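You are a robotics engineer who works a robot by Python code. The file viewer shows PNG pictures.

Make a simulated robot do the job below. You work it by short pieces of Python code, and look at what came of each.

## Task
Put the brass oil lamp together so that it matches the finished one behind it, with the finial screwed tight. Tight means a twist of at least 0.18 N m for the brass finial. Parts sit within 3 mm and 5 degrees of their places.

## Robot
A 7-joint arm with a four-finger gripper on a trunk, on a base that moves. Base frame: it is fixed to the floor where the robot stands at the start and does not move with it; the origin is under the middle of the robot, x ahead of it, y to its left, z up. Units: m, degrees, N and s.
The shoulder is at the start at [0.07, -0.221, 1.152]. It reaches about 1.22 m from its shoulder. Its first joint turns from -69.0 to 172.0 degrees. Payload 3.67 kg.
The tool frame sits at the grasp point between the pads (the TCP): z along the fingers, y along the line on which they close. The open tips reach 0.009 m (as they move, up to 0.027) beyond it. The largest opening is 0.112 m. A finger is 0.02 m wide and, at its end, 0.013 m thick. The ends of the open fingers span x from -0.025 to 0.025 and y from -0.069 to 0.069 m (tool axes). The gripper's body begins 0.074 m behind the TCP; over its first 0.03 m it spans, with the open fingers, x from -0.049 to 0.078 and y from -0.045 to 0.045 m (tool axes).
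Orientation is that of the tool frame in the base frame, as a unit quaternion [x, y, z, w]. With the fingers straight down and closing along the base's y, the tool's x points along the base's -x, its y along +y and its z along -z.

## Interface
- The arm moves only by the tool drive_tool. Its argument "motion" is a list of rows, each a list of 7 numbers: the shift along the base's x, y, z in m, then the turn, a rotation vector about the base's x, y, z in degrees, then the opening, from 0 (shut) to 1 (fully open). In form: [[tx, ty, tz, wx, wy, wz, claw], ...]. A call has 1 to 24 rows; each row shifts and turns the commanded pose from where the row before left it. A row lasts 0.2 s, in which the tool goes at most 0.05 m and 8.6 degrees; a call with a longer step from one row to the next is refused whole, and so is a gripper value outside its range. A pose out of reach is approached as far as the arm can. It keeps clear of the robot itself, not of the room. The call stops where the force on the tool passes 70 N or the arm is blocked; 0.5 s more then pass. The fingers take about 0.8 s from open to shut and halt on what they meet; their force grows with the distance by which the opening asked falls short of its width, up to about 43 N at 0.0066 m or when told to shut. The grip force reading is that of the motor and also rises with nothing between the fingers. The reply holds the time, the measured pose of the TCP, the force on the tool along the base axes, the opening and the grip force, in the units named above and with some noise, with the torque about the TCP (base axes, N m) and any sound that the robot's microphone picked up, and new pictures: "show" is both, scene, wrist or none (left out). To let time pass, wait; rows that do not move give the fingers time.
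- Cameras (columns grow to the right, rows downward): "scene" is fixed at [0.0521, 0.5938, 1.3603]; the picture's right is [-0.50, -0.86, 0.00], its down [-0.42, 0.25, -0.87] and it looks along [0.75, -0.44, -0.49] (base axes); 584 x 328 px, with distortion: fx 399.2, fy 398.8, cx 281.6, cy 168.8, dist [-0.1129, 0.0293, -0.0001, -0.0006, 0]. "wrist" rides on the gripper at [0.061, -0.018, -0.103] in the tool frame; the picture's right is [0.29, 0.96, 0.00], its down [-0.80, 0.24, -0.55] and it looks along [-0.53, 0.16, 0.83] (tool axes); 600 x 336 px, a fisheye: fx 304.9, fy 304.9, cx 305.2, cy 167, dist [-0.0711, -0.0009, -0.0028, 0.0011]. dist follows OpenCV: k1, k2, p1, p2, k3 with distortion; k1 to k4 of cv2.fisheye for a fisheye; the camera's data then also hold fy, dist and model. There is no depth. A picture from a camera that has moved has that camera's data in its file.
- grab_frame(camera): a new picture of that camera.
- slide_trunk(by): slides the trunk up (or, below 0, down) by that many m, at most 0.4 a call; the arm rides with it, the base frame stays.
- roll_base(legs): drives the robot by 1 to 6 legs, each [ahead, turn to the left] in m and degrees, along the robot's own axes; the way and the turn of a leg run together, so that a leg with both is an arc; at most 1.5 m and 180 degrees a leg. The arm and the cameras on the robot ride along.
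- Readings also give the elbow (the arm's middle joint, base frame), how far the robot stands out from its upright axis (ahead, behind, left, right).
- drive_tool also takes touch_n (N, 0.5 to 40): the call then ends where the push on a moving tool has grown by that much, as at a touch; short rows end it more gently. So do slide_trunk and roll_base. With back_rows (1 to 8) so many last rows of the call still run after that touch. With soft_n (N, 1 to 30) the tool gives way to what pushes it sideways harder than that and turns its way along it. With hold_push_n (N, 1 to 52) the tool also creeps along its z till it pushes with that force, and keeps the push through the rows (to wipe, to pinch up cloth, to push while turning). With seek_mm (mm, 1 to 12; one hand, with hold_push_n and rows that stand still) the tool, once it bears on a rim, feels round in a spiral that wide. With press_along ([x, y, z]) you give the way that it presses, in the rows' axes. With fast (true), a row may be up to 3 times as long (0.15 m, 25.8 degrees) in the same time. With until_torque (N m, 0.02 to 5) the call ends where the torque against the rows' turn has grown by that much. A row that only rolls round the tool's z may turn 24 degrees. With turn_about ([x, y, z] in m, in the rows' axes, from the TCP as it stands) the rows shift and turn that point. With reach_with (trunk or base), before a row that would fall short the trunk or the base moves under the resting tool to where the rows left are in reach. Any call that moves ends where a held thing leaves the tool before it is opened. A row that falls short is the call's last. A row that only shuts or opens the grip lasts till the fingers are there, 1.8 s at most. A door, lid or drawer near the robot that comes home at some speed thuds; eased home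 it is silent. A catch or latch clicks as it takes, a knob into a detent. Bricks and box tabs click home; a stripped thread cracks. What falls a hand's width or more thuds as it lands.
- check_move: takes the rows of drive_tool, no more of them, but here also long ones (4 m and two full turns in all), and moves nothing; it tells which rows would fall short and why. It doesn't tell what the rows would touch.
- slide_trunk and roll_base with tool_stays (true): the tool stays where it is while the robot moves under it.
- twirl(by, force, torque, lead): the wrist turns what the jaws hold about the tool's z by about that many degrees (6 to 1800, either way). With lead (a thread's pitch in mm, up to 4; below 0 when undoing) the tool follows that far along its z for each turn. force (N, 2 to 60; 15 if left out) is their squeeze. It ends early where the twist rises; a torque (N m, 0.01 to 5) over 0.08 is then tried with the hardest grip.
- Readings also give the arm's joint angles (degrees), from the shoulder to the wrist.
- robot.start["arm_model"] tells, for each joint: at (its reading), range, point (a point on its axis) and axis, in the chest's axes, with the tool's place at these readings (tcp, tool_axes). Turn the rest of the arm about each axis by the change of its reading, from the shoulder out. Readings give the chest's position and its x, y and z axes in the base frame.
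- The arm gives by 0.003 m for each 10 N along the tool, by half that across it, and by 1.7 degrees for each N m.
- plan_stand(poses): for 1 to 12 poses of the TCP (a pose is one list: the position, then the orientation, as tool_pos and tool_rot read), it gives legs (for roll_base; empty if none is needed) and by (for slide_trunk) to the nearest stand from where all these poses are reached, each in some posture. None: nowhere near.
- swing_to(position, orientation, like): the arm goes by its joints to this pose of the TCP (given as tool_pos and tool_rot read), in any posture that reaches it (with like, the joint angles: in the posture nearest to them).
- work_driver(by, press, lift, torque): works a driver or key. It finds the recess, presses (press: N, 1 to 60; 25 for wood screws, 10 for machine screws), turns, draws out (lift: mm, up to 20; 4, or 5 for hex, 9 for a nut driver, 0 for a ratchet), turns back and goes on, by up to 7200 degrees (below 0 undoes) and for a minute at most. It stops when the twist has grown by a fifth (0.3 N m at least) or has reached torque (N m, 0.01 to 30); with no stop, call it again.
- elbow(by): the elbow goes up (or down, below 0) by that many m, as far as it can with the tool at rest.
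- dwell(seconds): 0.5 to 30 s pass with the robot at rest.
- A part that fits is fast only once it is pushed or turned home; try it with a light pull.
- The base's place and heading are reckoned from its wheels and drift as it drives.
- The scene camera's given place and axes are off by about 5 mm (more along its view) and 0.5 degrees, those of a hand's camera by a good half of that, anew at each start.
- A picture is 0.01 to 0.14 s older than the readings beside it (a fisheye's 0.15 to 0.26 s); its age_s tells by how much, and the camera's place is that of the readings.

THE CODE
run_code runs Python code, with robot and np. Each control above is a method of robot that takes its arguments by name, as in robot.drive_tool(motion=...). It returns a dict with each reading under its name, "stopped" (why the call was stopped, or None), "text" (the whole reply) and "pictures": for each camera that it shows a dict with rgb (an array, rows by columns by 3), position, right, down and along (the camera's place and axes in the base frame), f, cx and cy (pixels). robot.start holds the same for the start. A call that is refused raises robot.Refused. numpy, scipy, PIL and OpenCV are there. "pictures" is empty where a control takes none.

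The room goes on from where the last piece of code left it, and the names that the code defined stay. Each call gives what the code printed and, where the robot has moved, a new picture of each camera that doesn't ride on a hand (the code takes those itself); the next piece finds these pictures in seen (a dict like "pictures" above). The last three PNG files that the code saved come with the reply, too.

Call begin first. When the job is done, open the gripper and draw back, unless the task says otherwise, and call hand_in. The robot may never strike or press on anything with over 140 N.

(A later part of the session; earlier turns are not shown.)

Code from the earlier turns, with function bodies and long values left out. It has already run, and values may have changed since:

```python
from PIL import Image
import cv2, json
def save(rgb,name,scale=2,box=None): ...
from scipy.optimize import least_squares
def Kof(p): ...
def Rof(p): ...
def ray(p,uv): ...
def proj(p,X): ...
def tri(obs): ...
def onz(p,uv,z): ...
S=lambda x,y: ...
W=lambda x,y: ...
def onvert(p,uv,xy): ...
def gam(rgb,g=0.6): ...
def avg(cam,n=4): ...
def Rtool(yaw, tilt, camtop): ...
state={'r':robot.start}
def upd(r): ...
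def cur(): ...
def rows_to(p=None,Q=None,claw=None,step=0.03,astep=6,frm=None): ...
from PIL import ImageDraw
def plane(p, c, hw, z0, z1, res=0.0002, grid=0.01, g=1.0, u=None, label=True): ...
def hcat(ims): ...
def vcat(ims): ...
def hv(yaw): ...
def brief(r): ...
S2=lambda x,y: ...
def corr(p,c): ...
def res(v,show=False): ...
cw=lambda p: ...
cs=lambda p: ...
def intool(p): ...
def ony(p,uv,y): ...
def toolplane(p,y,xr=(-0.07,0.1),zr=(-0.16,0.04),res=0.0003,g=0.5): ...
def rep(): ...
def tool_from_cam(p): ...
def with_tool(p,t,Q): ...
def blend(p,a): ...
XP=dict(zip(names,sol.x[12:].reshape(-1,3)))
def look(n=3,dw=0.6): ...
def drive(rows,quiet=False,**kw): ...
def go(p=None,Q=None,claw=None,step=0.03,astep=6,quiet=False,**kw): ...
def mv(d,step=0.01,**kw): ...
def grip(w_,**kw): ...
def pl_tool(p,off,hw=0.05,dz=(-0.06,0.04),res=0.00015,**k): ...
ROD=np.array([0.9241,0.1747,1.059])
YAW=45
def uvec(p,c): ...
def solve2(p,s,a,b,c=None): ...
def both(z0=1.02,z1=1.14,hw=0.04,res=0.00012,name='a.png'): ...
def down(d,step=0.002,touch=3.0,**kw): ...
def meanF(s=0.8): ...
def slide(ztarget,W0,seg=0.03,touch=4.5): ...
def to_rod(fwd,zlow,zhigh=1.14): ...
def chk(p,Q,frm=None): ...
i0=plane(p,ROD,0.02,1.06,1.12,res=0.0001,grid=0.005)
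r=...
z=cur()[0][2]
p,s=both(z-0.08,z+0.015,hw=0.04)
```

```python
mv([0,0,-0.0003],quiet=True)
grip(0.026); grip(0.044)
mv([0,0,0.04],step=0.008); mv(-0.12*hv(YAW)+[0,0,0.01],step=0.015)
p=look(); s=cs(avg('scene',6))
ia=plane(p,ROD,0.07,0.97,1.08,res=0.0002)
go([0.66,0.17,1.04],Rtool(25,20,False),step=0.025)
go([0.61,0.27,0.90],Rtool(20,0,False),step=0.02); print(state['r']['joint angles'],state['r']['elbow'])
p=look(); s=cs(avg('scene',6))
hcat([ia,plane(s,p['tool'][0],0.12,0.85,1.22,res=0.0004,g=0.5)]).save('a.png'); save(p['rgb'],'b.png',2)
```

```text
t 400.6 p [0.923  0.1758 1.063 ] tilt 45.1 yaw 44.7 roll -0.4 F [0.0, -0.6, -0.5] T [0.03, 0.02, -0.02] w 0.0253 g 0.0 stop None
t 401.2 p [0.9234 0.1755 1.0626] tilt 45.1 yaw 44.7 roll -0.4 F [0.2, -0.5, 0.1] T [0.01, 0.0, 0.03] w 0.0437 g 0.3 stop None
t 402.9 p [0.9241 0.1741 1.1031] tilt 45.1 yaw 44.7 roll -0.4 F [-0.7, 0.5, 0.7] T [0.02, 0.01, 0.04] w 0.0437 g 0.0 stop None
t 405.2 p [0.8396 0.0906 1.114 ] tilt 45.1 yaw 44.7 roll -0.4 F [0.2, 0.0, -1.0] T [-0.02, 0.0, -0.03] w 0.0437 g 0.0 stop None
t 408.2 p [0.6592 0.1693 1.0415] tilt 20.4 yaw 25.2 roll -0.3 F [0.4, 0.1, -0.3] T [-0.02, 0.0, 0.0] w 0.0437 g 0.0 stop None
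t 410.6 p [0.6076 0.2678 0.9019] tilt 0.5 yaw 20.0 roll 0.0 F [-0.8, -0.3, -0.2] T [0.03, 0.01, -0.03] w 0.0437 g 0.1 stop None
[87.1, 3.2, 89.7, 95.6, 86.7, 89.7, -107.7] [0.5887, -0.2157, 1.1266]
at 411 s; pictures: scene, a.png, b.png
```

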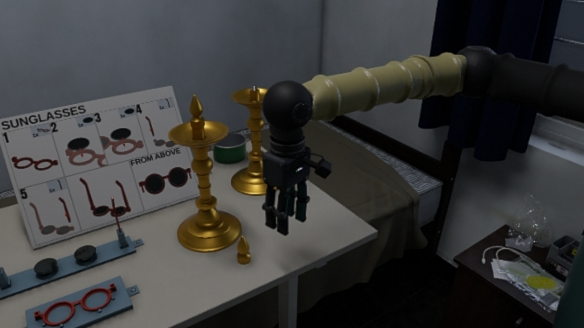

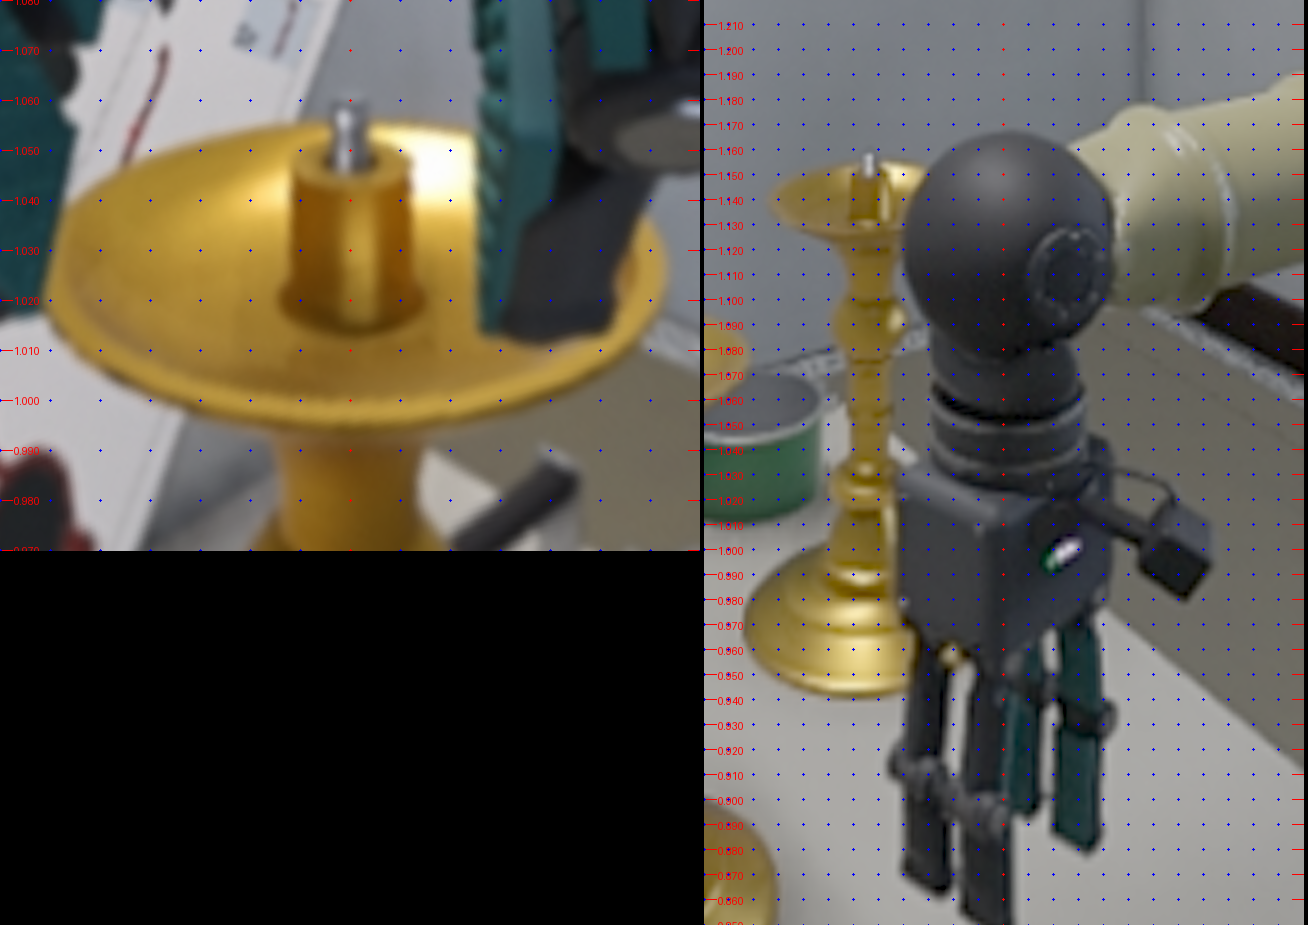

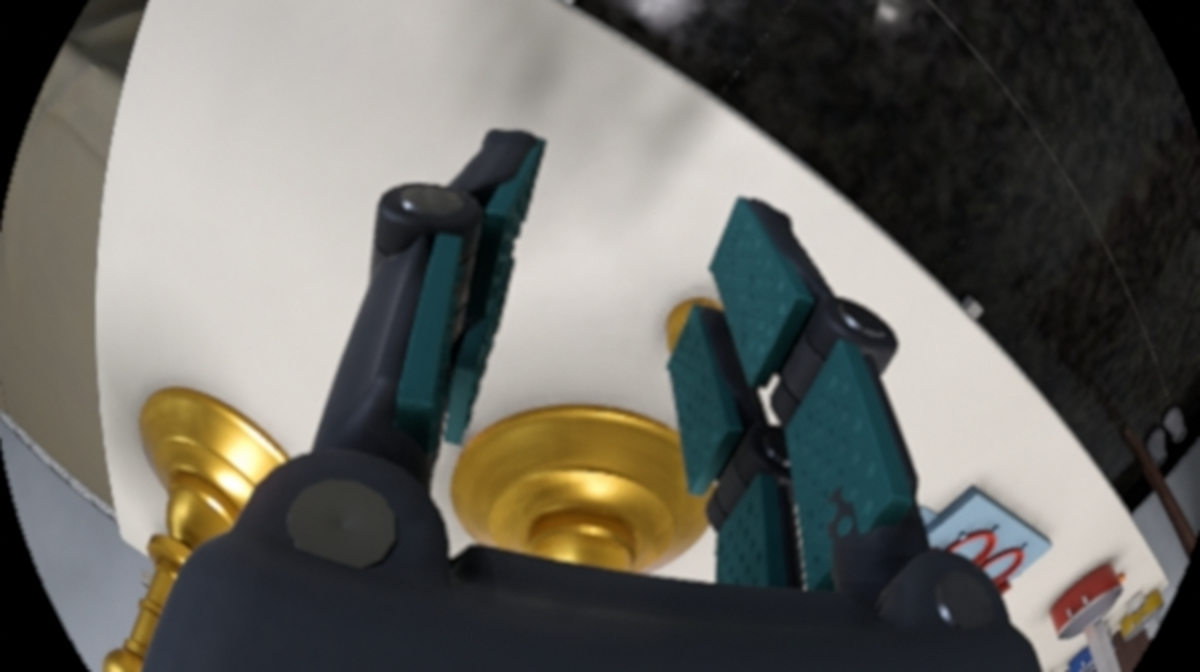

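```python
d=XP['finial']
p=look(); state['cmd']=(p['tool'][0],state['cmd'][1])
go([0.61,0.338,0.895],Rtool(15,0,False),step=0.012)
go([d[0],d[1],0.885],step=0.004,touch_n=4)
p=look(); print(p['tool'][0],state['cmd'][0],state['r']['elbow'])
def horiz(p,c,z,hw=0.03,res=0.0001,grid=0.005,g=1.0):
    a=np.arange(hw,-hw,-res); Xg,Yg=np.meshgrid(a,a,indexing='ij')
    uv=proj(p,np.c_[c[0]+Xg.ravel(),c[1]+Yg.ravel(),np.full(Xg.size,z)]).reshape(len(a),len(a),2).astype(np.float32)
    im=Image.fromarray(gam(np.clip(cv2.remap(np.asarray(p['rgb'],np.float32),uv[...,0],uv[...,1],cv2.INTER_CUBIC),0,255),g)); dr=ImageDraw.Draw(im)
    for i in np.arange(-np.floor(hw/grid),np.floor(hw/grid)+1):
        for j in np.arange(-np.floor(hw/grid),np.floor(hw/grid)+1):
            x,y=(hw+i*grid)/res,(hw+j*grid)/res; dr.ellipse([x-1,y-1,x+1,y+1],fill=(255,0,0) if i==0 or j==0 else (0,0,255))
    return im
def circ(im_p,name,circles,scale=5,pad=45):
    P=[proj(im_p,np.c_[c[0]+r_*np.cos(t_),c[1]+r_*np.sin(t_),np.full(48,c[2])]) for c,r_ in circles for t_ in [np.linspace(0,2*np.pi,48)]]
    A=np.vstack(P); x0,y0=(A.min(0)-pad).astype(int); x1,y1=(A.max(0)+pad).astype(int)
    im=Image.fromarray(np.asarray(im_p['rgb']).astype(np.uint8)).crop((x0,y0,x1,y1)); im=im.resize((im.width*scale,im.height*scale),Image.BICUBIC); dr=ImageDraw.Draw(im)
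    for Q_ in P:
        for u,v in Q_:
            x,y=(u-x0+0.5)*scale,(v-y0+0.5)*scale; dr.ellipse([x-1,y-1,x+1,y+1],fill=(255,0,0))
    if name: im.save(name)
    return im
FIN=[(0,0.0143),(0.0145,0.0143),(0.033,0.013),(0.0655,0.0005)]
circ(p,'a.png',[((d[0],d[1],0.78+h),r_) for h,r_ in FIN],scale=7,pad=35)
```

```text
t 413.5 p [0.6098 0.339  0.8947] tilt 0.1 yaw 14.9 roll -0.0 F [0.1, 0.3, -0.2] T [-0.01, 0.01, 0.01] w 0.0437 g 0.0 stop None
t 416.0 p [0.6489 0.3485 0.8833] tilt 0.1 yaw 14.9 roll -0.0 F [-0.7, 0.0, -0.4] T [-0.01, -0.02, -0.02] w 0.0437 g 0.1 stop None
[0.6484 0.3481 0.8828] [0.6492 0.3469 0.885 ] [0.582, -0.1285, 1.1195]
at 417 s; pictures: scene, a.png
```

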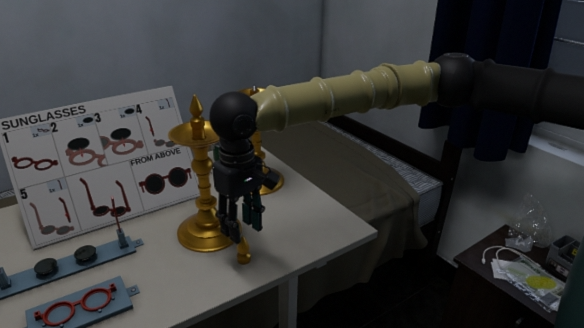

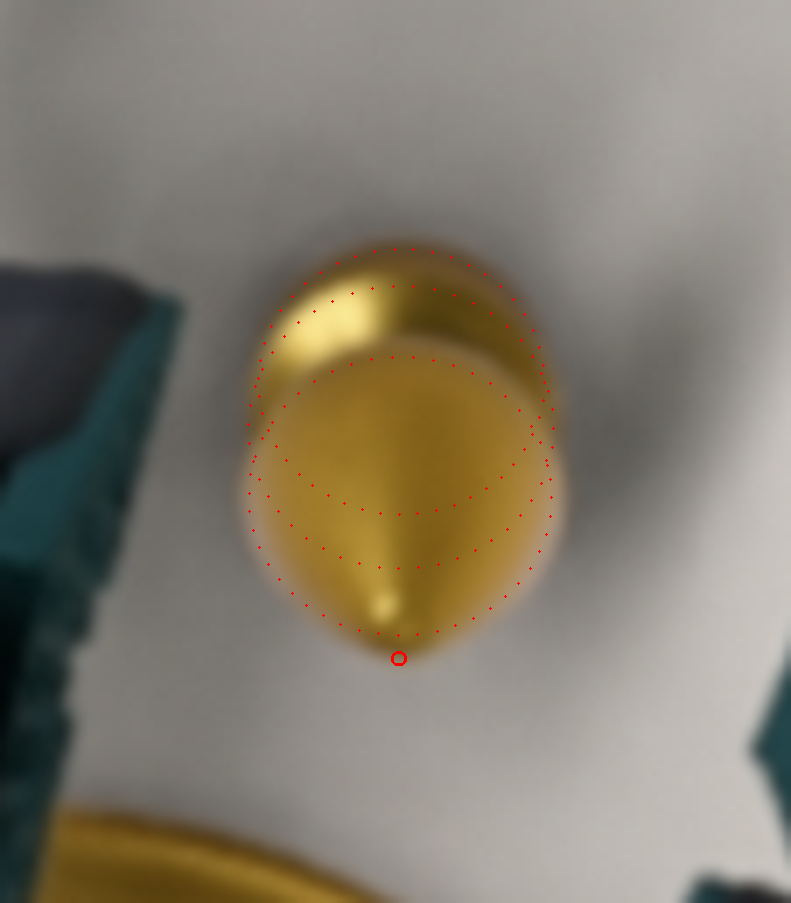

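```python
mv([0,-0.001,-0.05],step=0.004,touch_n=4)
p=look(); print(p['tool'][0],state['cmd'][0])
dz=0.8105-p['tool'][0][2]
if not state['r']['stopped']: mv([0,0,dz],step=0.003,touch_n=4)
p=look(); print(p['tool'][0],state['cmd'][0])
t=p['tool'][0]
circ(p,'a.png',[((t[0],t[1],0.78+h),r_) for h,r_ in FIN],scale=4,pad=50)
```

```text
t 419.7 p [0.6497 0.3465 0.8335] tilt 0.2 yaw 14.9 roll -0.0 F [0.0, -0.6, 0.1] T [0.0, -0.02, 0.03] w 0.0437 g 0.2 stop None
[0.6502 0.3462 0.8335] [0.6492 0.3459 0.835 ]
t 422.3 p [0.6498 0.3461 0.8118] tilt 0.2 yaw 14.9 roll -0.0 F [0.0, 0.1, -0.5] T [-0.01, 0.04, -0.01] w 0.0437 g 0.1 stop None
[0.6494 0.3465 0.8113] [0.6492 0.3459 0.812 ]
at 423 s; pictures: scene, a.png
```

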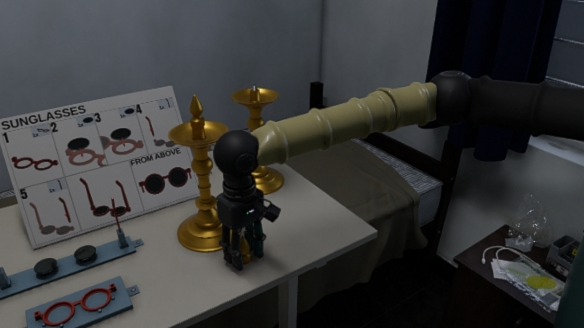

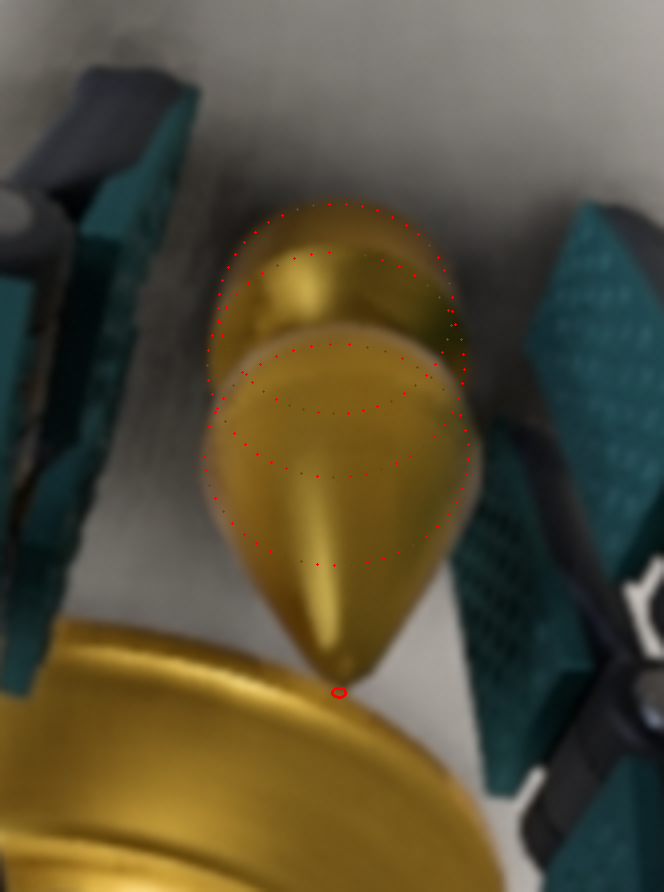

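```python
mv(-0.0005*hv(15)+[0,0,-0.0005],quiet=True)
grip(0.032); grip(0.025); grip(0.0)
p1=look(); brief(state['r']); print(p1['tool'][0])
mv([-0.005,0,0.03],step=0.005)
print(meanF(1))
p2=look()
def fin_overlay(p,off,scale=4):
    t=p['tool'][0]; return circ(p,None,[((t[0],t[1],t[2]-off+h),r_) for h,r_ in FIN],scale=scale,pad=50)
FOFF=p1['tool'][0][2]-0.78; print(FOFF)
hcat([fin_overlay(p1,FOFF),fin_overlay(p2,FOFF)]).save('a.png')
```

```text
t 423.9 p [0.6494 0.3466 0.8117] tilt 0.2 yaw 14.9 roll -0.0 F [-0.1, -0.1, 0.4] T [-0.01, 0.03, 0.02] w 0.0316 g 0.1 stop None
t 424.5 p [0.6495 0.3465 0.8116] tilt 0.2 yaw 14.9 roll -0.0 F [0.2, -0.9, 0.6] T [-0.02, -0.03, 0.03] w 0.0266 g 8.9 stop None
t 425.5 p [0.6492 0.3469 0.8116] tilt 0.1 yaw 14.9 roll -0.0 F [0.5, -0.7, 0.3] T [0.01, -0.04, 0.01] w 0.0266 g 39.9 stop None
t 426.1 p [0.6492 0.3469 0.8116] tilt 0.1 yaw 14.9 roll -0.0 F [1.2, 0.1, -0.1] T [-0.01, -0.02, -0.02] w 0.0266 g 40.3 stop None
[0.6497 0.3473 0.8107]
t 428.0 p [0.6459 0.3463 0.8404] tilt 0.1 yaw 14.9 roll -0.0 F [-1.1, 0.8, -1.2] T [-0.02, 0.0, 0.02] w 0.0266 g 40.3 stop None
[ 0.3 -0.2 -1.8]
0.030654187134031008
at 430 s; pictures: scene, a.png
```

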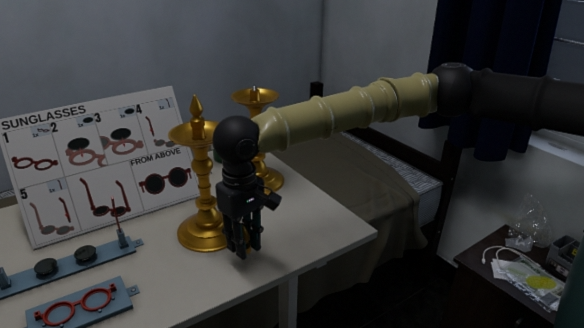

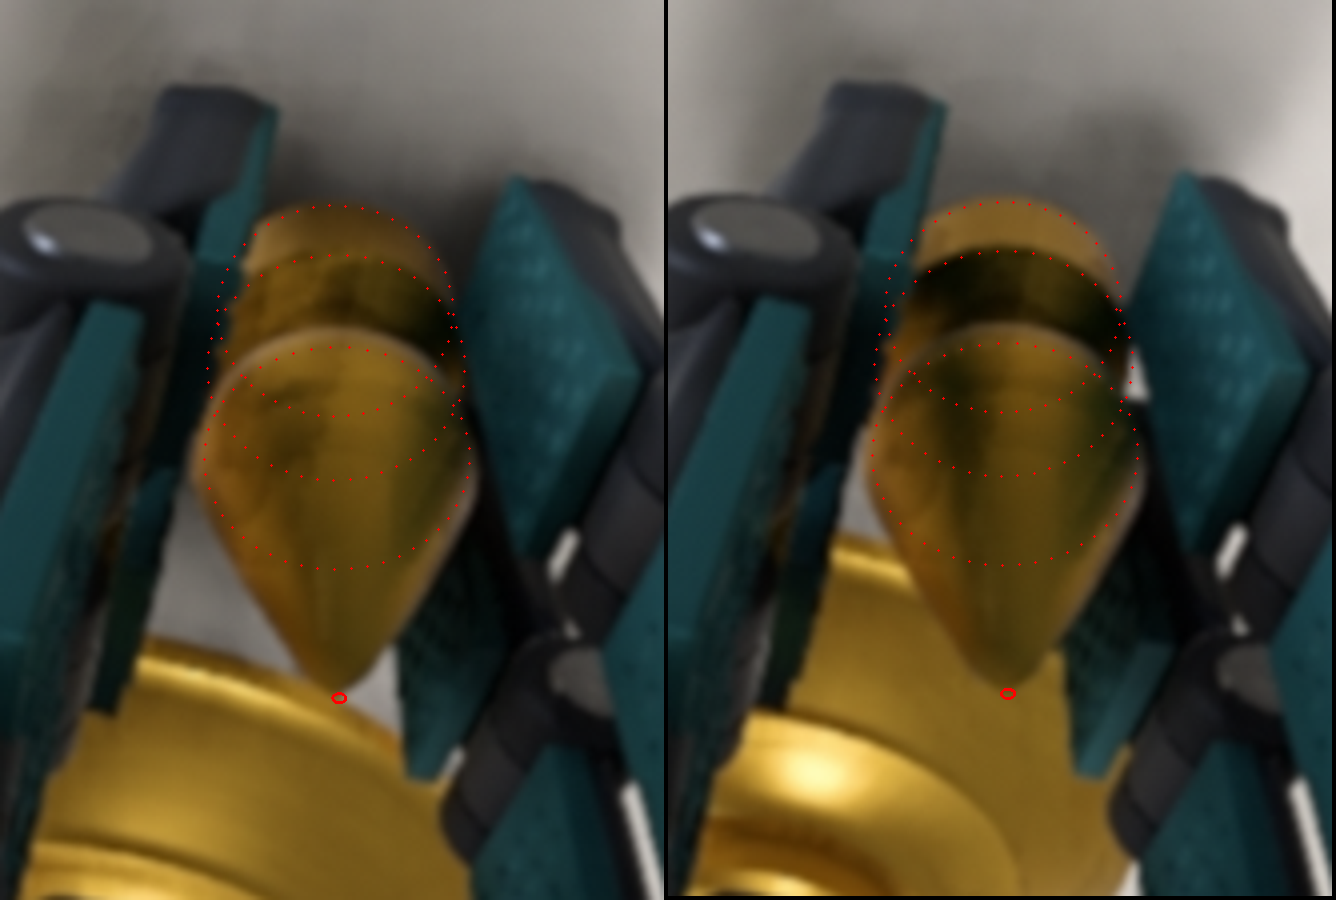

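```python
go([0.61,0.31,0.88],step=0.01)
go([0.65,0.16,1.03],step=0.025)
print(chk([0.9245,0.1752,1.13],Rtool(15,0,False)))
go([0.78,0.15,1.14],step=0.025)
go([0.9245,0.1752,1.135],step=0.02)
go([0.9245,0.1752,1.11],step=0.006)
print(state['r']['text'])
p=look(); s=cs(avg('scene',8)); print(p['tool'][0],state['cmd'][0])
t=p['tool'][0]
a=circ(p,None,[((t[0],t[1],t[2]-FOFF),0.0143),((ROD[0],ROD[1],1.0478),0.0123),((ROD[0],ROD[1],1.033),0.0615)],scale=3,pad=10)
hcat([a,plane(s,ROD,0.04,1.02,1.13,res=0.00015,g=0.6,grid=0.005)]).save('a.png')
```

```text
t 431.3 p [0.613  0.3113 0.88  ] tilt 0.1 yaw 14.9 roll -0.0 F [0.4, 0.3, -1.5] T [-0.01, -0.01, -0.02] w 0.0266 g 39.6 stop None
t 433.6 p [0.651  0.1618 1.0295] tilt 0.1 yaw 14.9 roll 0.1 F [-1.2, 0.1, -1.8] T [0.0, 0.02, 0.0] w 0.0266 g 40.2 stop None
every row is in reach
t 435.4 p [0.7799 0.1504 1.1377] tilt 0.1 yaw 14.9 roll -0.0 F [0.5, 0.0, -1.4] T [-0.01, 0.03, -0.02] w 0.0266 g 40.2 stop None
t 437.4 p [0.9279 0.1753 1.1343] tilt 0.1 yaw 14.9 roll -0.0 F [-0.7, 0.6, 0.3] T [-0.02, -0.01, -0.03] w 0.0266 g 39.9 stop None
t 438.7 p [0.9272 0.1775 1.1089] tilt 0.1 yaw 14.9 roll 0.1 F [0.9, -0.1, -1.3] T [-0.01, 0.04, 0.0] w 0.0266 g 40.0 stop None
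time_s: 438.7
tool_pos: [0.9272, 0.1775, 1.1089]
tool_rot: [-0.13, 0.991, 0.001, 0.001]
ft_force: [0.9, -0.1, -1.3]
wrist_torque: [-0.01, 0.04, 0.0]
gripper_width: 0.0266
grip_force: 40.0
joint angles: [101.2, -4.7, 91.9, 41.3, 96.6, 98.9, -148.3]
elbow: [0.5755, -0.1438, 1.2538]
joints allow a turn about the tool's z of: [320.0, -20.0]
trunk travel left (down, up): [-0.6, 0.24]
robot x, y, heading: [-0.0004, 0.0007, 0.0]
stands out: [0.986, 0.28, 0.3, 0.3]
chest position: [0.0015, -0.0006, 1.1505]
chest axes: [[1.0, 0.0, -0.0004], [0.0, 1.0, 0.0001], [0.0004, -0.0001, 1.0]]
[0.9264 0.177  1.1093] [0.9245 0.1752 1.11  ]
at 439 s; pictures: scene, a.png
```

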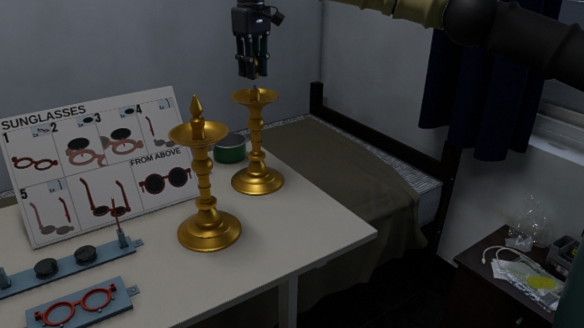

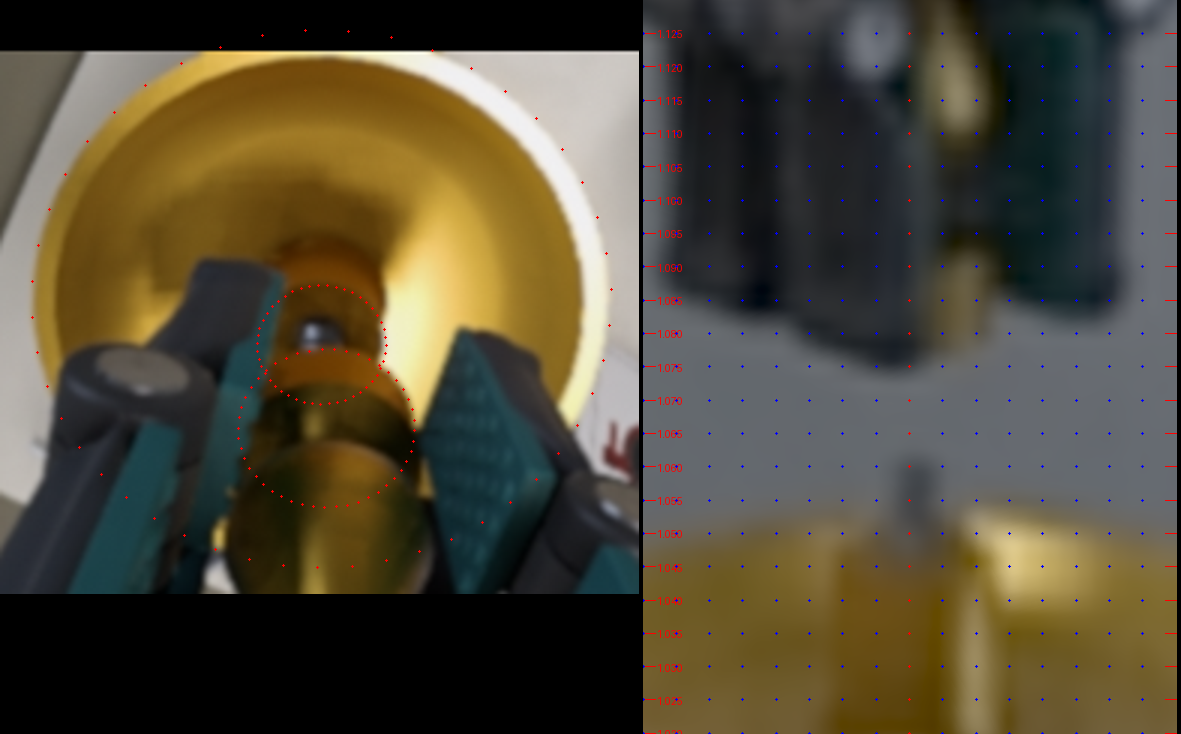

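```python
mv([-0.0016,-0.0023,-0.006],step=0.003,quiet=True)
outs=[]
for yaw in (15,-25.7,-90):
    go(None,Rtool(yaw,0,False),astep=8)
    p=look(); s=cs(avg('scene',8)); t=p['tool'][0]; print(yaw,t,state['r']['joint angles'])
    outs.append(vcat([plane(p,ROD,0.028,1.015,1.09,res=0.00012,grid=0.005),plane(s,ROD,0.04,1.035,1.11,res=0.00017,g=0.6,grid=0.005)]))
hcat(outs).save('a.png')
```

```text
t 440.3 p [0.9249 0.1757 1.1044] tilt 0.1 yaw 14.9 roll -0.0 F [0.5, 0.1, -2.1] T [0.01, -0.03, -0.03] w 0.0266 g 39.6 stop None
15 [0.9249 0.1755 1.1038] [100.9, -4.0, 91.8, 42.7, 96.6, 98.6, -147.6]
t 442.6 p [0.9258 0.1724 1.1031] tilt 0.1 yaw -25.7 roll -0.2 F [-0.1, -0.1, -1.1] T [0.04, 0.01, 0.0] w 0.0266 g 39.7 stop None
-25.7 [0.9247 0.1735 1.1027] [101.3, -3.9, 90.6, 42.7, 97.8, 98.3, -107.1]
t 445.4 p [0.9258 0.176  1.1033] tilt 0.2 yaw -90.1 roll -0.2 F [0.1, -0.4, -1.4] T [0.05, -0.01, -0.02] w 0.0266 g 39.9 stop None
-90 [0.9248 0.1751 1.1044] [101.5, -4.2, 90.0, 42.4, 98.3, 98.1, -42.9]
at 446 s; pictures: scene, a.png
```

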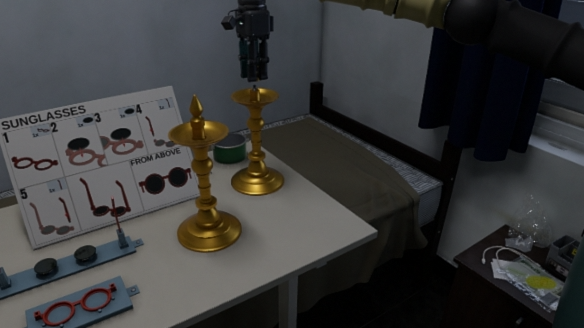

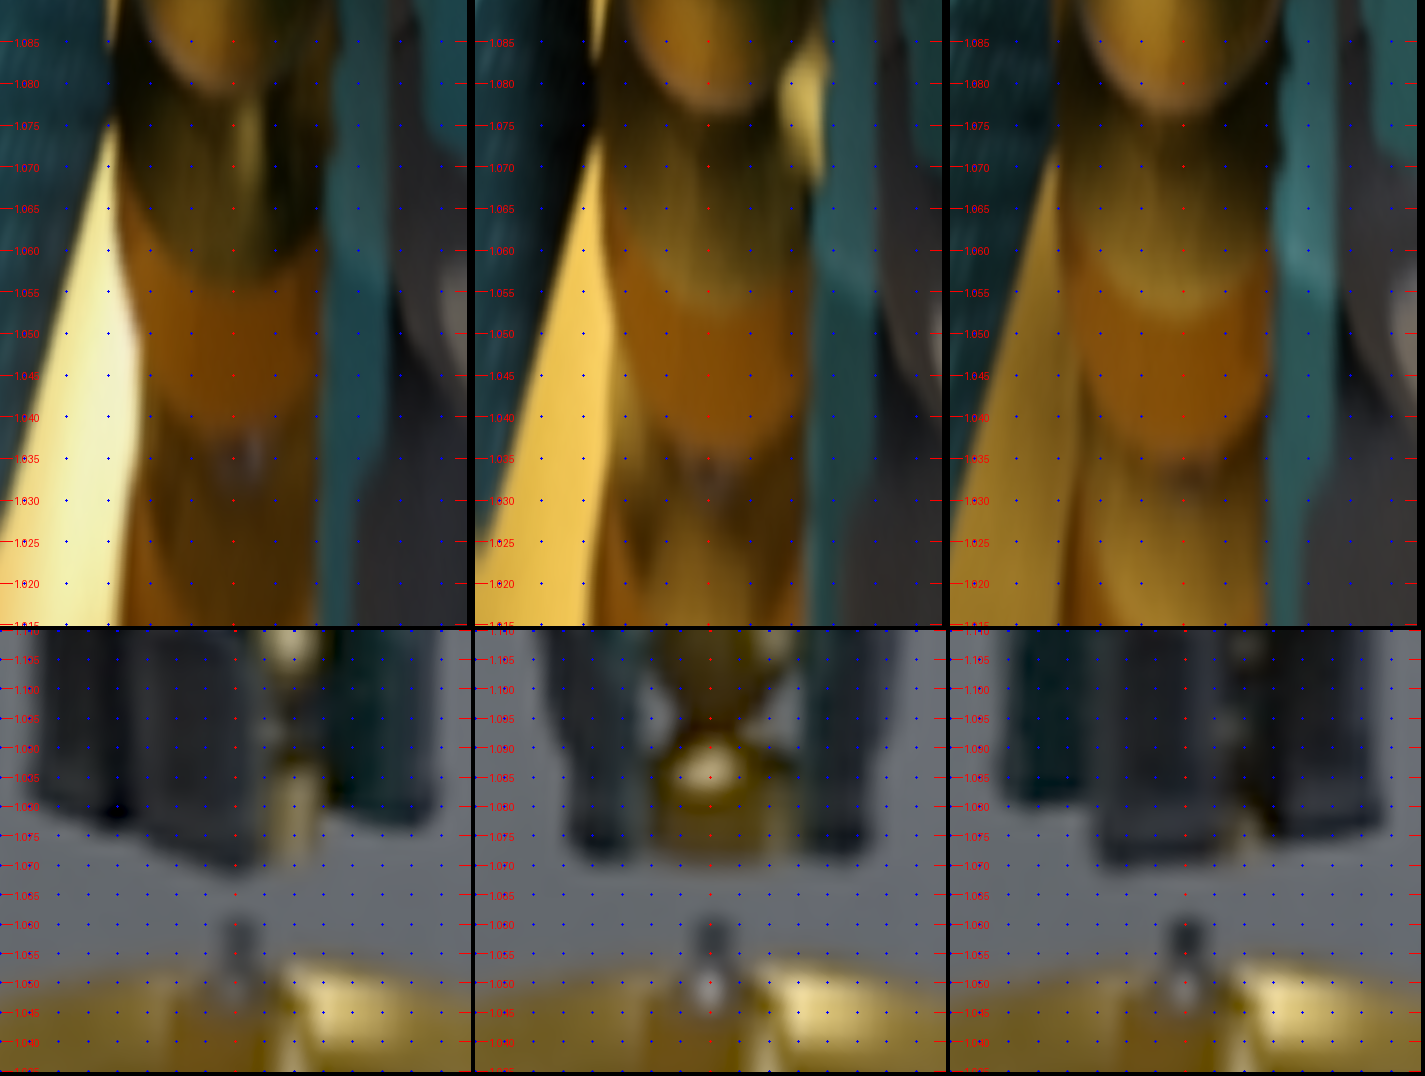

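```python
from scipy.ndimage import map_coordinates, gaussian_filter1d
def rimfit(p,c0=None,z=1.0325,R0=0.0615,draw=False):
    c0=ROD[:2] if c0 is None else c0
    im=np.asarray(p['rgb'],float); sat=(im[...,0]-im[...,2])/(im[...,0]+im[...,2]+10)
    pts=[]; rr=np.arange(0.056,0.068,0.0001)
    for a in np.radians(np.arange(0,360,2)):
        X=np.c_[c0[0]+rr*np.cos(a),c0[1]+rr*np.sin(a),np.full(len(rr),z)]; uv=proj(p,X)
        if uv[:,1].min()<2 or uv[:,1].max()>333: continue
        v=map_coordinates(sat,[uv[:,1],uv[:,0]],order=1); b=map_coordinates(im[...,1],[uv[:,1],uv[:,0]],order=1)
        if v[-15:].mean()>0.12 or b[-15:].min()<110 or v[10:45].min()<0.2: continue
        vi=v[30:45].mean(); vo=v[-15:].mean(); k=np.where(v>(vi+vo)/2)[0][-1]
        pts.append(X[k,:2])
    pts=np.array(pts)
    f=least_squares(lambda q:(np.hypot(*(pts-q[:2]).T)-q[2])/0.0003,[c0[0],c0[1],R0],loss='soft_l1',x_scale=0.001)
    f2=least_squares(lambda q:(np.hypot(*(pts-q[:2]).T)-R0)/0.0003,[c0[0],c0[1]],loss='soft_l1',x_scale=0.001)
    return f.x,f2.x,len(pts),np.std(f.fun)*0.3
RP=[]
for yaw in (-90,-165,-90,15):
    if RP: go(None,Rtool(yaw,0,False),astep=8,quiet=True)
    p=look(); t,Q=p['tool']; RP.append(p); a,b_,n,sd_=rimfit(p); foot=t+Q.apply([0,0,FOFF])
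    print(yaw,'foot',foot,'rim',a,b_,n,round(sd_,2),'rim-foot mm',(a[:2]-foot[:2])*1000,(b_-foot[:2])*1000)
s=cs(avg('scene',8))
hcat([plane(p,ROD,0.028,1.015,1.09,res=0.00012,grid=0.005),plane(s,ROD,0.04,1.035,1.11,res=0.00012,g=0.6,grid=0.005)]).save('a.png')
```

```text
-90 foot [0.9247 0.1751 1.0737] rim [0.9241 0.1751 0.0609] [0.9243 0.1742] 61 0.18 rim-foot mm [-0.5942  0.0647] [-0.3979 -0.8446]
-165 foot [0.9235 0.1743 1.0723] rim [0.9235 0.1759 0.0614] [0.9234 0.176 ] 14 0.03 rim-foot mm [-0.0672  1.5811] [-0.099  1.703]
-90 foot [0.9248 0.1753 1.0718] rim [0.9247 0.1757 0.0606] [0.9241 0.1748] 36 0.21 rim-foot mm [-0.0761  0.3971] [-0.6637 -0.5042]
15 foot [0.9243 0.1748 1.0725] rim [0.9235 0.1759 0.0621] [0.9236 0.1752] 36 0.07 rim-foot mm [-0.7676  1.0715] [-0.6481  0.3979]
at 456 s; pictures: scene, a.png
```

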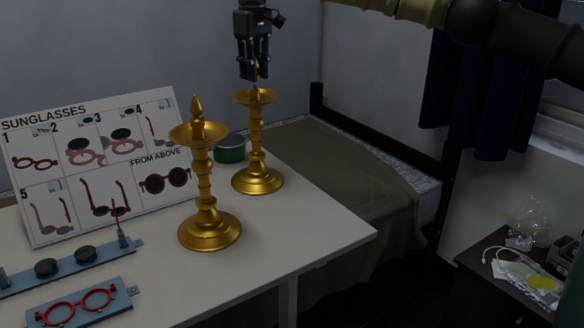

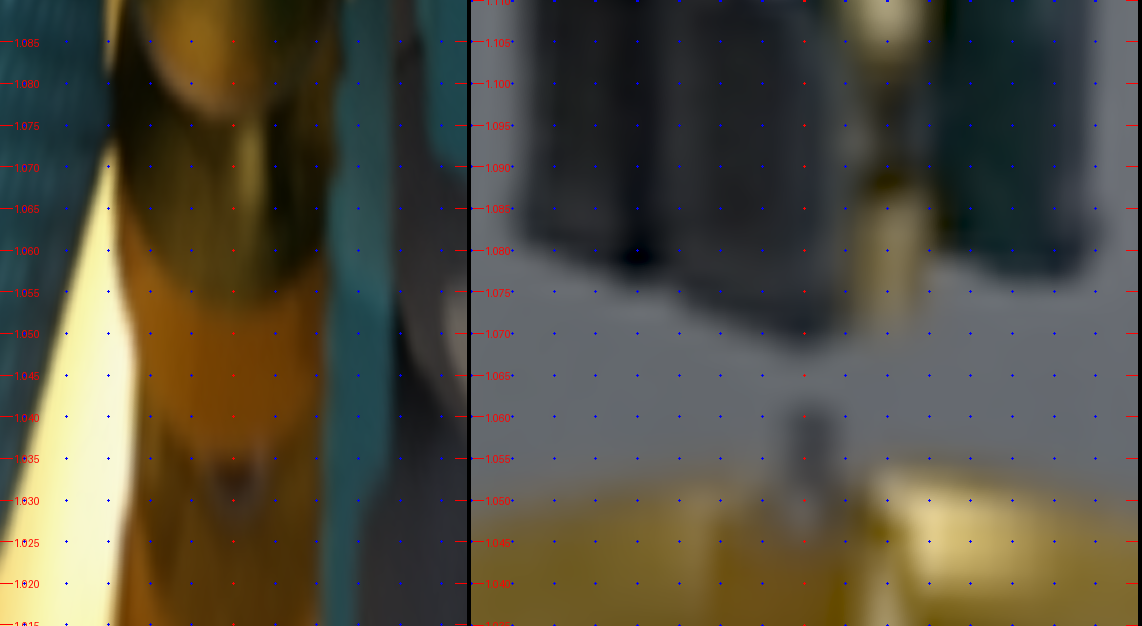

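```python
mv([-0.0002,0.0002,0],quiet=True)
r=down(0.022,0.001,touch=4); print(r['text']); print(meanF())
p=look(); s=cs(avg('scene',8)); print(p['tool'][0], 'foot z',p['tool'][0][2]-FOFF)
hcat([fin_overlay(p,FOFF,3),plane(s,ROD,0.04,1.025,1.11,res=0.00012,g=0.6,grid=0.005)]).save('a.png')
```

```text
t 461.7 p [0.9269 0.1757 1.0818] tilt 0.4 yaw 14.8 roll -0.2 F [-1.6, 0.3, -2.7] T [0.06, 0.04, 0.0] w 0.0266 g 39.9 stop stopped in row 22: the force on the tool changed by as much as was asked; the commanded pose now lies on the row's line, as far along as the tool got
time_s: 461.7
tool_pos: [0.9269, 0.1757, 1.0818]
tool_rot: [-0.129, 0.992, -0.001, 0.004]
ft_force: [-1.6, 0.3, -2.7]
wrist_torque: [0.06, 0.04, 0.0]
gripper_width: 0.0266
grip_force: 39.9
joint angles: [99.9, -3.2, 90.8, 44.6, 96.5, 96.9, -146.6]
elbow: [0.5786, -0.1565, 1.2402]
joints allow a turn about the tool's z of: [320.0, -20.0]
trunk travel left (down, up): [-0.599, 0.241]
robot x, y, heading: [-0.0004, 0.0007, 0.0]
stands out: [0.982, 0.28, 0.3, 0.3]
chest position: [0.0014, -0.0006, 1.1506]
chest axes: [[1.0, 0.0, -0.0003], [0.0, 1.0, 0.0001], [0.0003, -0.0001, 1.0]]
stopped in row 22: the force on the tool changed by as much as was asked; the commanded pose now lies on the row's line, as far along as the tool got
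[ 2.7  2.3 -1.3]
[0.9253 0.1758 1.0825] foot z 1.051845404420277
at 463 s; pictures: scene, a.png
```

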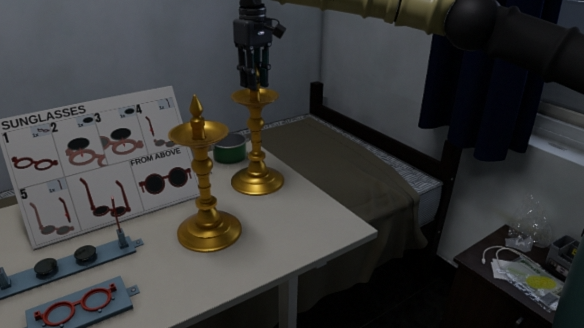

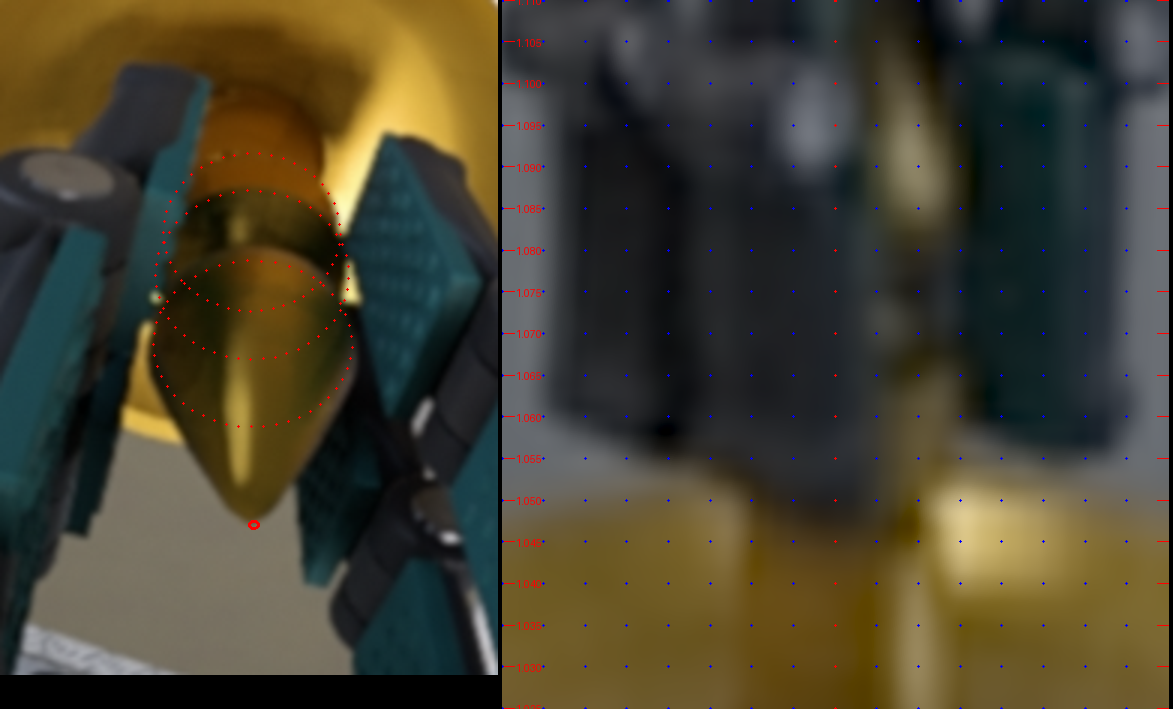

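```python
def meanFT(s=1.5):
    r=upd(robot.dwell(seconds=s)); return np.array(r.get('mean force',r['ft_force'])),np.array(r['wrist_torque'])
def meanF(s=1.0): return meanFT(s)[0]
F=meanF(1.5); print(F)
n=np.hypot(*F[:2])
if n>1.5: mv(np.r_[F[:2]/n*0.0006,0],quiet=True); print(meanF(1.5))
r=drive([[0,0,0,0,0,0,0]]*3+[[0,0,0,0,0,-10,0]]*12,hold_push_n=5,until_torque=0.12); print(r['text'])
p=look(); print(p['tool'][0], 'foot z',p['tool'][0][2]-FOFF, meanF())
```

```text
[ 3.07  1.88 -1.1 ]
[-1.42  0.39 -2.09]
t 469.9 p [0.9267 0.1757 1.0814] tilt 0.3 yaw -105.1 roll -0.2 F [-1.5, 1.3, 2.8] T [0.0, 0.02, 0.02] w 0.0266 g 40.0 stop None
time_s: 469.9
tool_pos: [0.9267, 0.1757, 1.0814]
tool_rot: [0.794, 0.608, -0.003, 0.0]
ft_force: [-1.5, 1.3, 2.8]
wrist_torque: [0.0, 0.02, 0.02]
gripper_width: 0.0266
grip_force: 40.0
joint angles: [101.4, -3.8, 86.9, 43.4, 100.6, 96.0, -27.5]
elbow: [0.5769, -0.1545, 1.25]
joints allow a turn about the tool's z of: [200.0, -140.0]
trunk travel left (down, up): [-0.599, 0.241]
robot x, y, heading: [-0.0004, 0.0007, 0.0]
stands out: [0.984, 0.28, 0.3, 0.3]
chest position: [0.0011, -0.0005, 1.1506]
chest axes: [[1.0, 0.0, 0.0], [0.0, 1.0, 0.0], [0.0, 0.0, 1.0]]
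[0.925  0.1742 1.0815] foot z 1.0508820463523492 [-0.44  1.63  3.06]
at 472 s; pictures: scene
```

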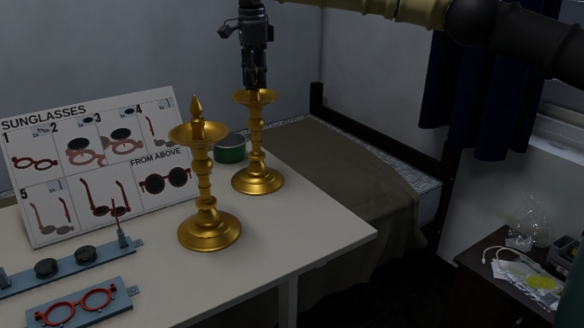

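```python
r=drive([[0,0,0,0,0,-10,0]]*18,hold_push_n=5,until_torque=0.12); print(r['text'])
p=look(); print(p['tool'][0], 'foot z',p['tool'][0][2]-FOFF, meanFT())
r=drive([[0,0,0.0005,0,0,0,0]]*7,touch_n=7); print(meanFT()); brief(state['r'])
```

```text
t 475.6 p [0.9249 0.175  1.0815] tilt 0.3 yaw 74.6 roll -0.1 F [-0.6, 1.8, 3.4] T [-0.02, 0.06, 0.04] w 0.0266 g 40.5 stop None
time_s: 475.6
tool_pos: [0.9249, 0.175, 1.0815]
tool_rot: [-0.606, 0.795, 0.001, 0.003]
ft_force: [-0.6, 1.8, 3.4]
wrist_torque: [-0.02, 0.06, 0.04]
gripper_width: 0.0266
grip_force: 40.5
joint angles: [104.9, -3.7, 77.9, 44.5, 109.7, 91.3, 152.2]
elbow: [0.573, -0.1543, 1.2763]
joints allow a turn about the tool's z of: [20.0, -320.0]
trunk travel left (down, up): [-0.599, 0.241]
robot x, y, heading: [-0.0004, 0.0007, 0.0]
stands out: [0.98, 0.28, 0.3, 0.3]
chest position: [0.0011, -0.0006, 1.1506]
chest axes: [[1.0, 0.0, 0.0], [0.0, 1.0, 0.0001], [0.0, -0.0001, 1.0]]
[0.9242 0.1751 1.0814] foot z 1.0507131023998526 (array([-0.49,  1.26,  3.56]), array([-0.01,  0.03,  0.03]))
t 479.2 p [0.9249 0.175  1.0815] tilt 0.3 yaw 75.0 roll -0.1 F [-3.9, 0.4, -3.9] T [0.03, -0.01, -0.04] w 0.0266 g 39.5 stop None
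(array([-4.52,  0.49, -3.9 ]), array([-0.01,  0.03, -0.03]))
t 480.7 p [0.925  0.175  1.0815] tilt 0.3 yaw 75.0 roll -0.1 F [-4.5, 1.2, -3.3] T [-0.01, 0.03, -0.03] w 0.0266 g 40.7 stop None
at 481 s; pictures: scene
```

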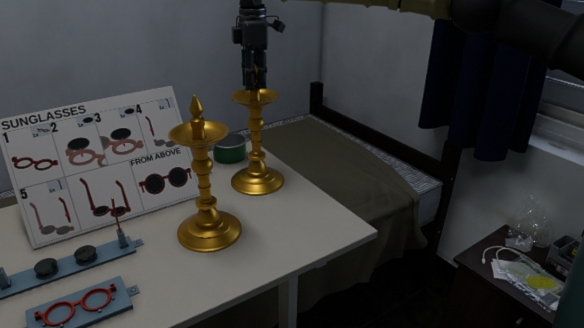

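```python
mv([-0.0007,0.0,-0.0009],quiet=True); print(meanFT())
r=upd(robot.twirl(by=540,force=15,torque=0.27,lead=1.25)); print(r['text'])
state['cmd']=cur(); state['claw']=r['gripper_width']/0.112
p=look(); s=cs(avg('scene',8)); print(p['tool'][0])
hcat([fin_overlay(p,FOFF,3),plane(s,ROD,0.07,1.0,1.13,res=0.00018,g=0.6,grid=0.01)]).save('a.png')
```

```text
(array([-2.54, -0.06, -4.39]), array([-0.03,  0.02,  0.  ]))
time_s: 515.8
tool_pos: [0.9245, 0.1755, 1.0805]
tool_rot: [-0.606, 0.796, -0.005, 0.001]
ft_force: [0.1, -0.2, 0.5]
mean force: [0.05, 0.15, 0.17]
wrist_torque: [0.02, -0.04, 0.0]
gripper_width: 0.0406
grip_force: 0.0
joint angles: [106.6, -4.4, 73.6, 44.3, 113.4, 90.0, 151.6]
elbow: [0.5668, -0.1469, 1.2886]
trunk travel left (down, up): [-0.599, 0.241]
robot x, y, heading: [-0.0004, 0.0007, 0.0]
stands out: [0.979, 0.28, 0.3, 0.3]
chest position: [0.0014, -0.0006, 1.1506]
chest axes: [[1.0, 0.0, -0.0002], [0.0, 1.0, 0.0001], [0.0002, -0.0001, 1.0]]
fingers rolled: 540.0
strokes: 4
[0.9244 0.1748 1.0805]
at 516 s; pictures: scene, a.png
```

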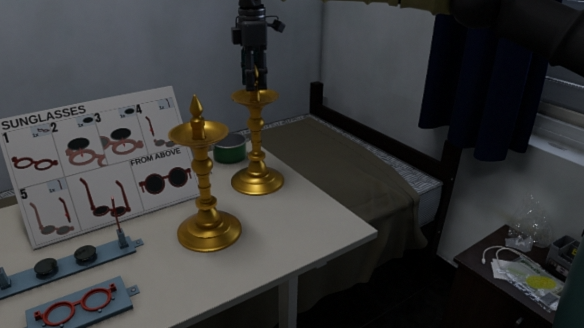

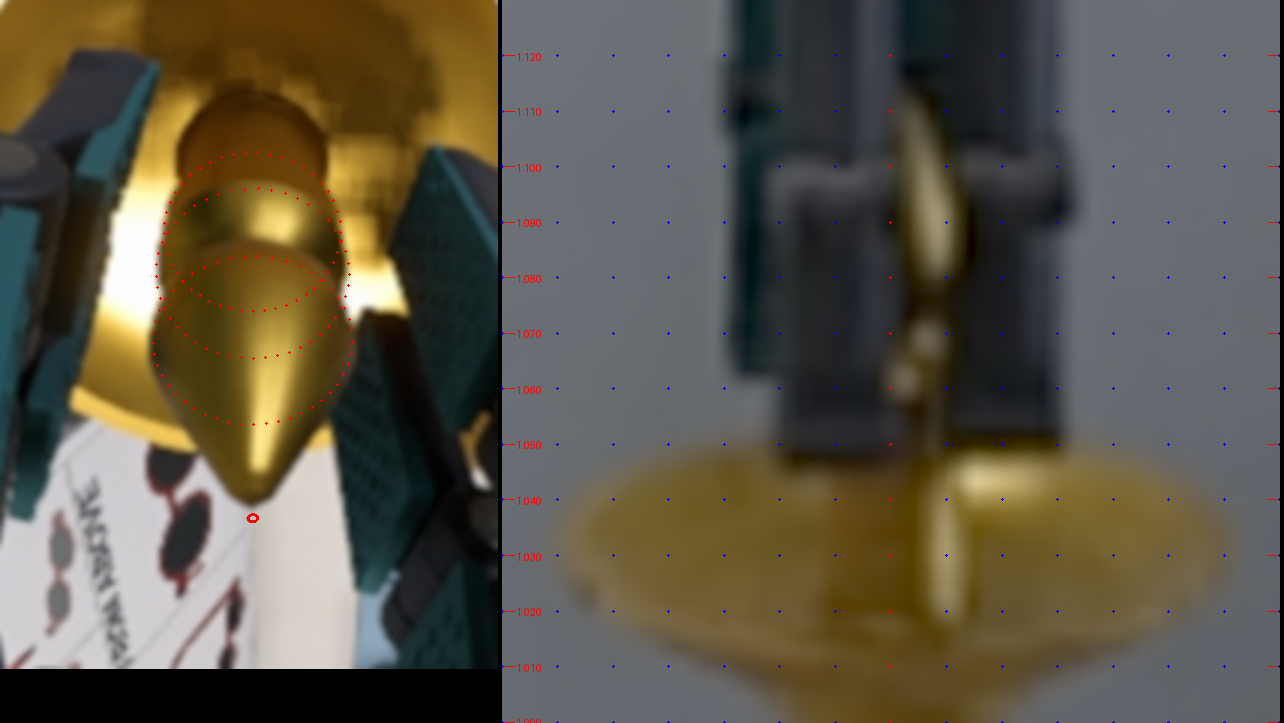

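```python
r=upd(robot.twirl(by=720,force=15,torque=0.27,lead=1.25)); print(r['text'])
state['cmd']=cur(); state['claw']=r['gripper_width']/0.112
p=look(); s=cs(avg('scene',8)); print(p['tool'][0])
hcat([fin_overlay(p,FOFF,3),plane(s,ROD,0.07,1.0,1.13,res=0.00018,g=0.6,grid=0.01)]).save('a.png')
```

```text
time_s: 565.2
tool_pos: [0.9252, 0.1747, 1.08]
tool_rot: [0.967, 0.254, 0.002, 0.006]
ft_force: [0.9, -0.3, -0.7]
mean force: [-0.53, 0.11, 0.08]
wrist_torque: [0.0, 0.03, 0.0]
gripper_width: 0.0406
grip_force: 0.0
joint angles: [103.9, -3.9, 80.2, 44.3, 106.5, 92.8, 17.9]
elbow: [0.5727, -0.1513, 1.2677]
trunk travel left (down, up): [-0.599, 0.241]
robot x, y, heading: [-0.0004, 0.0007, 0.0]
stands out: [0.991, 0.28, 0.3, 0.3]
chest position: [0.0014, -0.0006, 1.1506]
chest axes: [[1.0, 0.0, -0.0002], [0.0, 1.0, 0.0001], [0.0002, -0.0001, 1.0]]
fingers rolled: 620.0
strokes: 6
stopped: the twist at the wrist rose to the torque asked for
[0.9242 0.1756 1.0798]
at 566 s; pictures: scene, a.png
```

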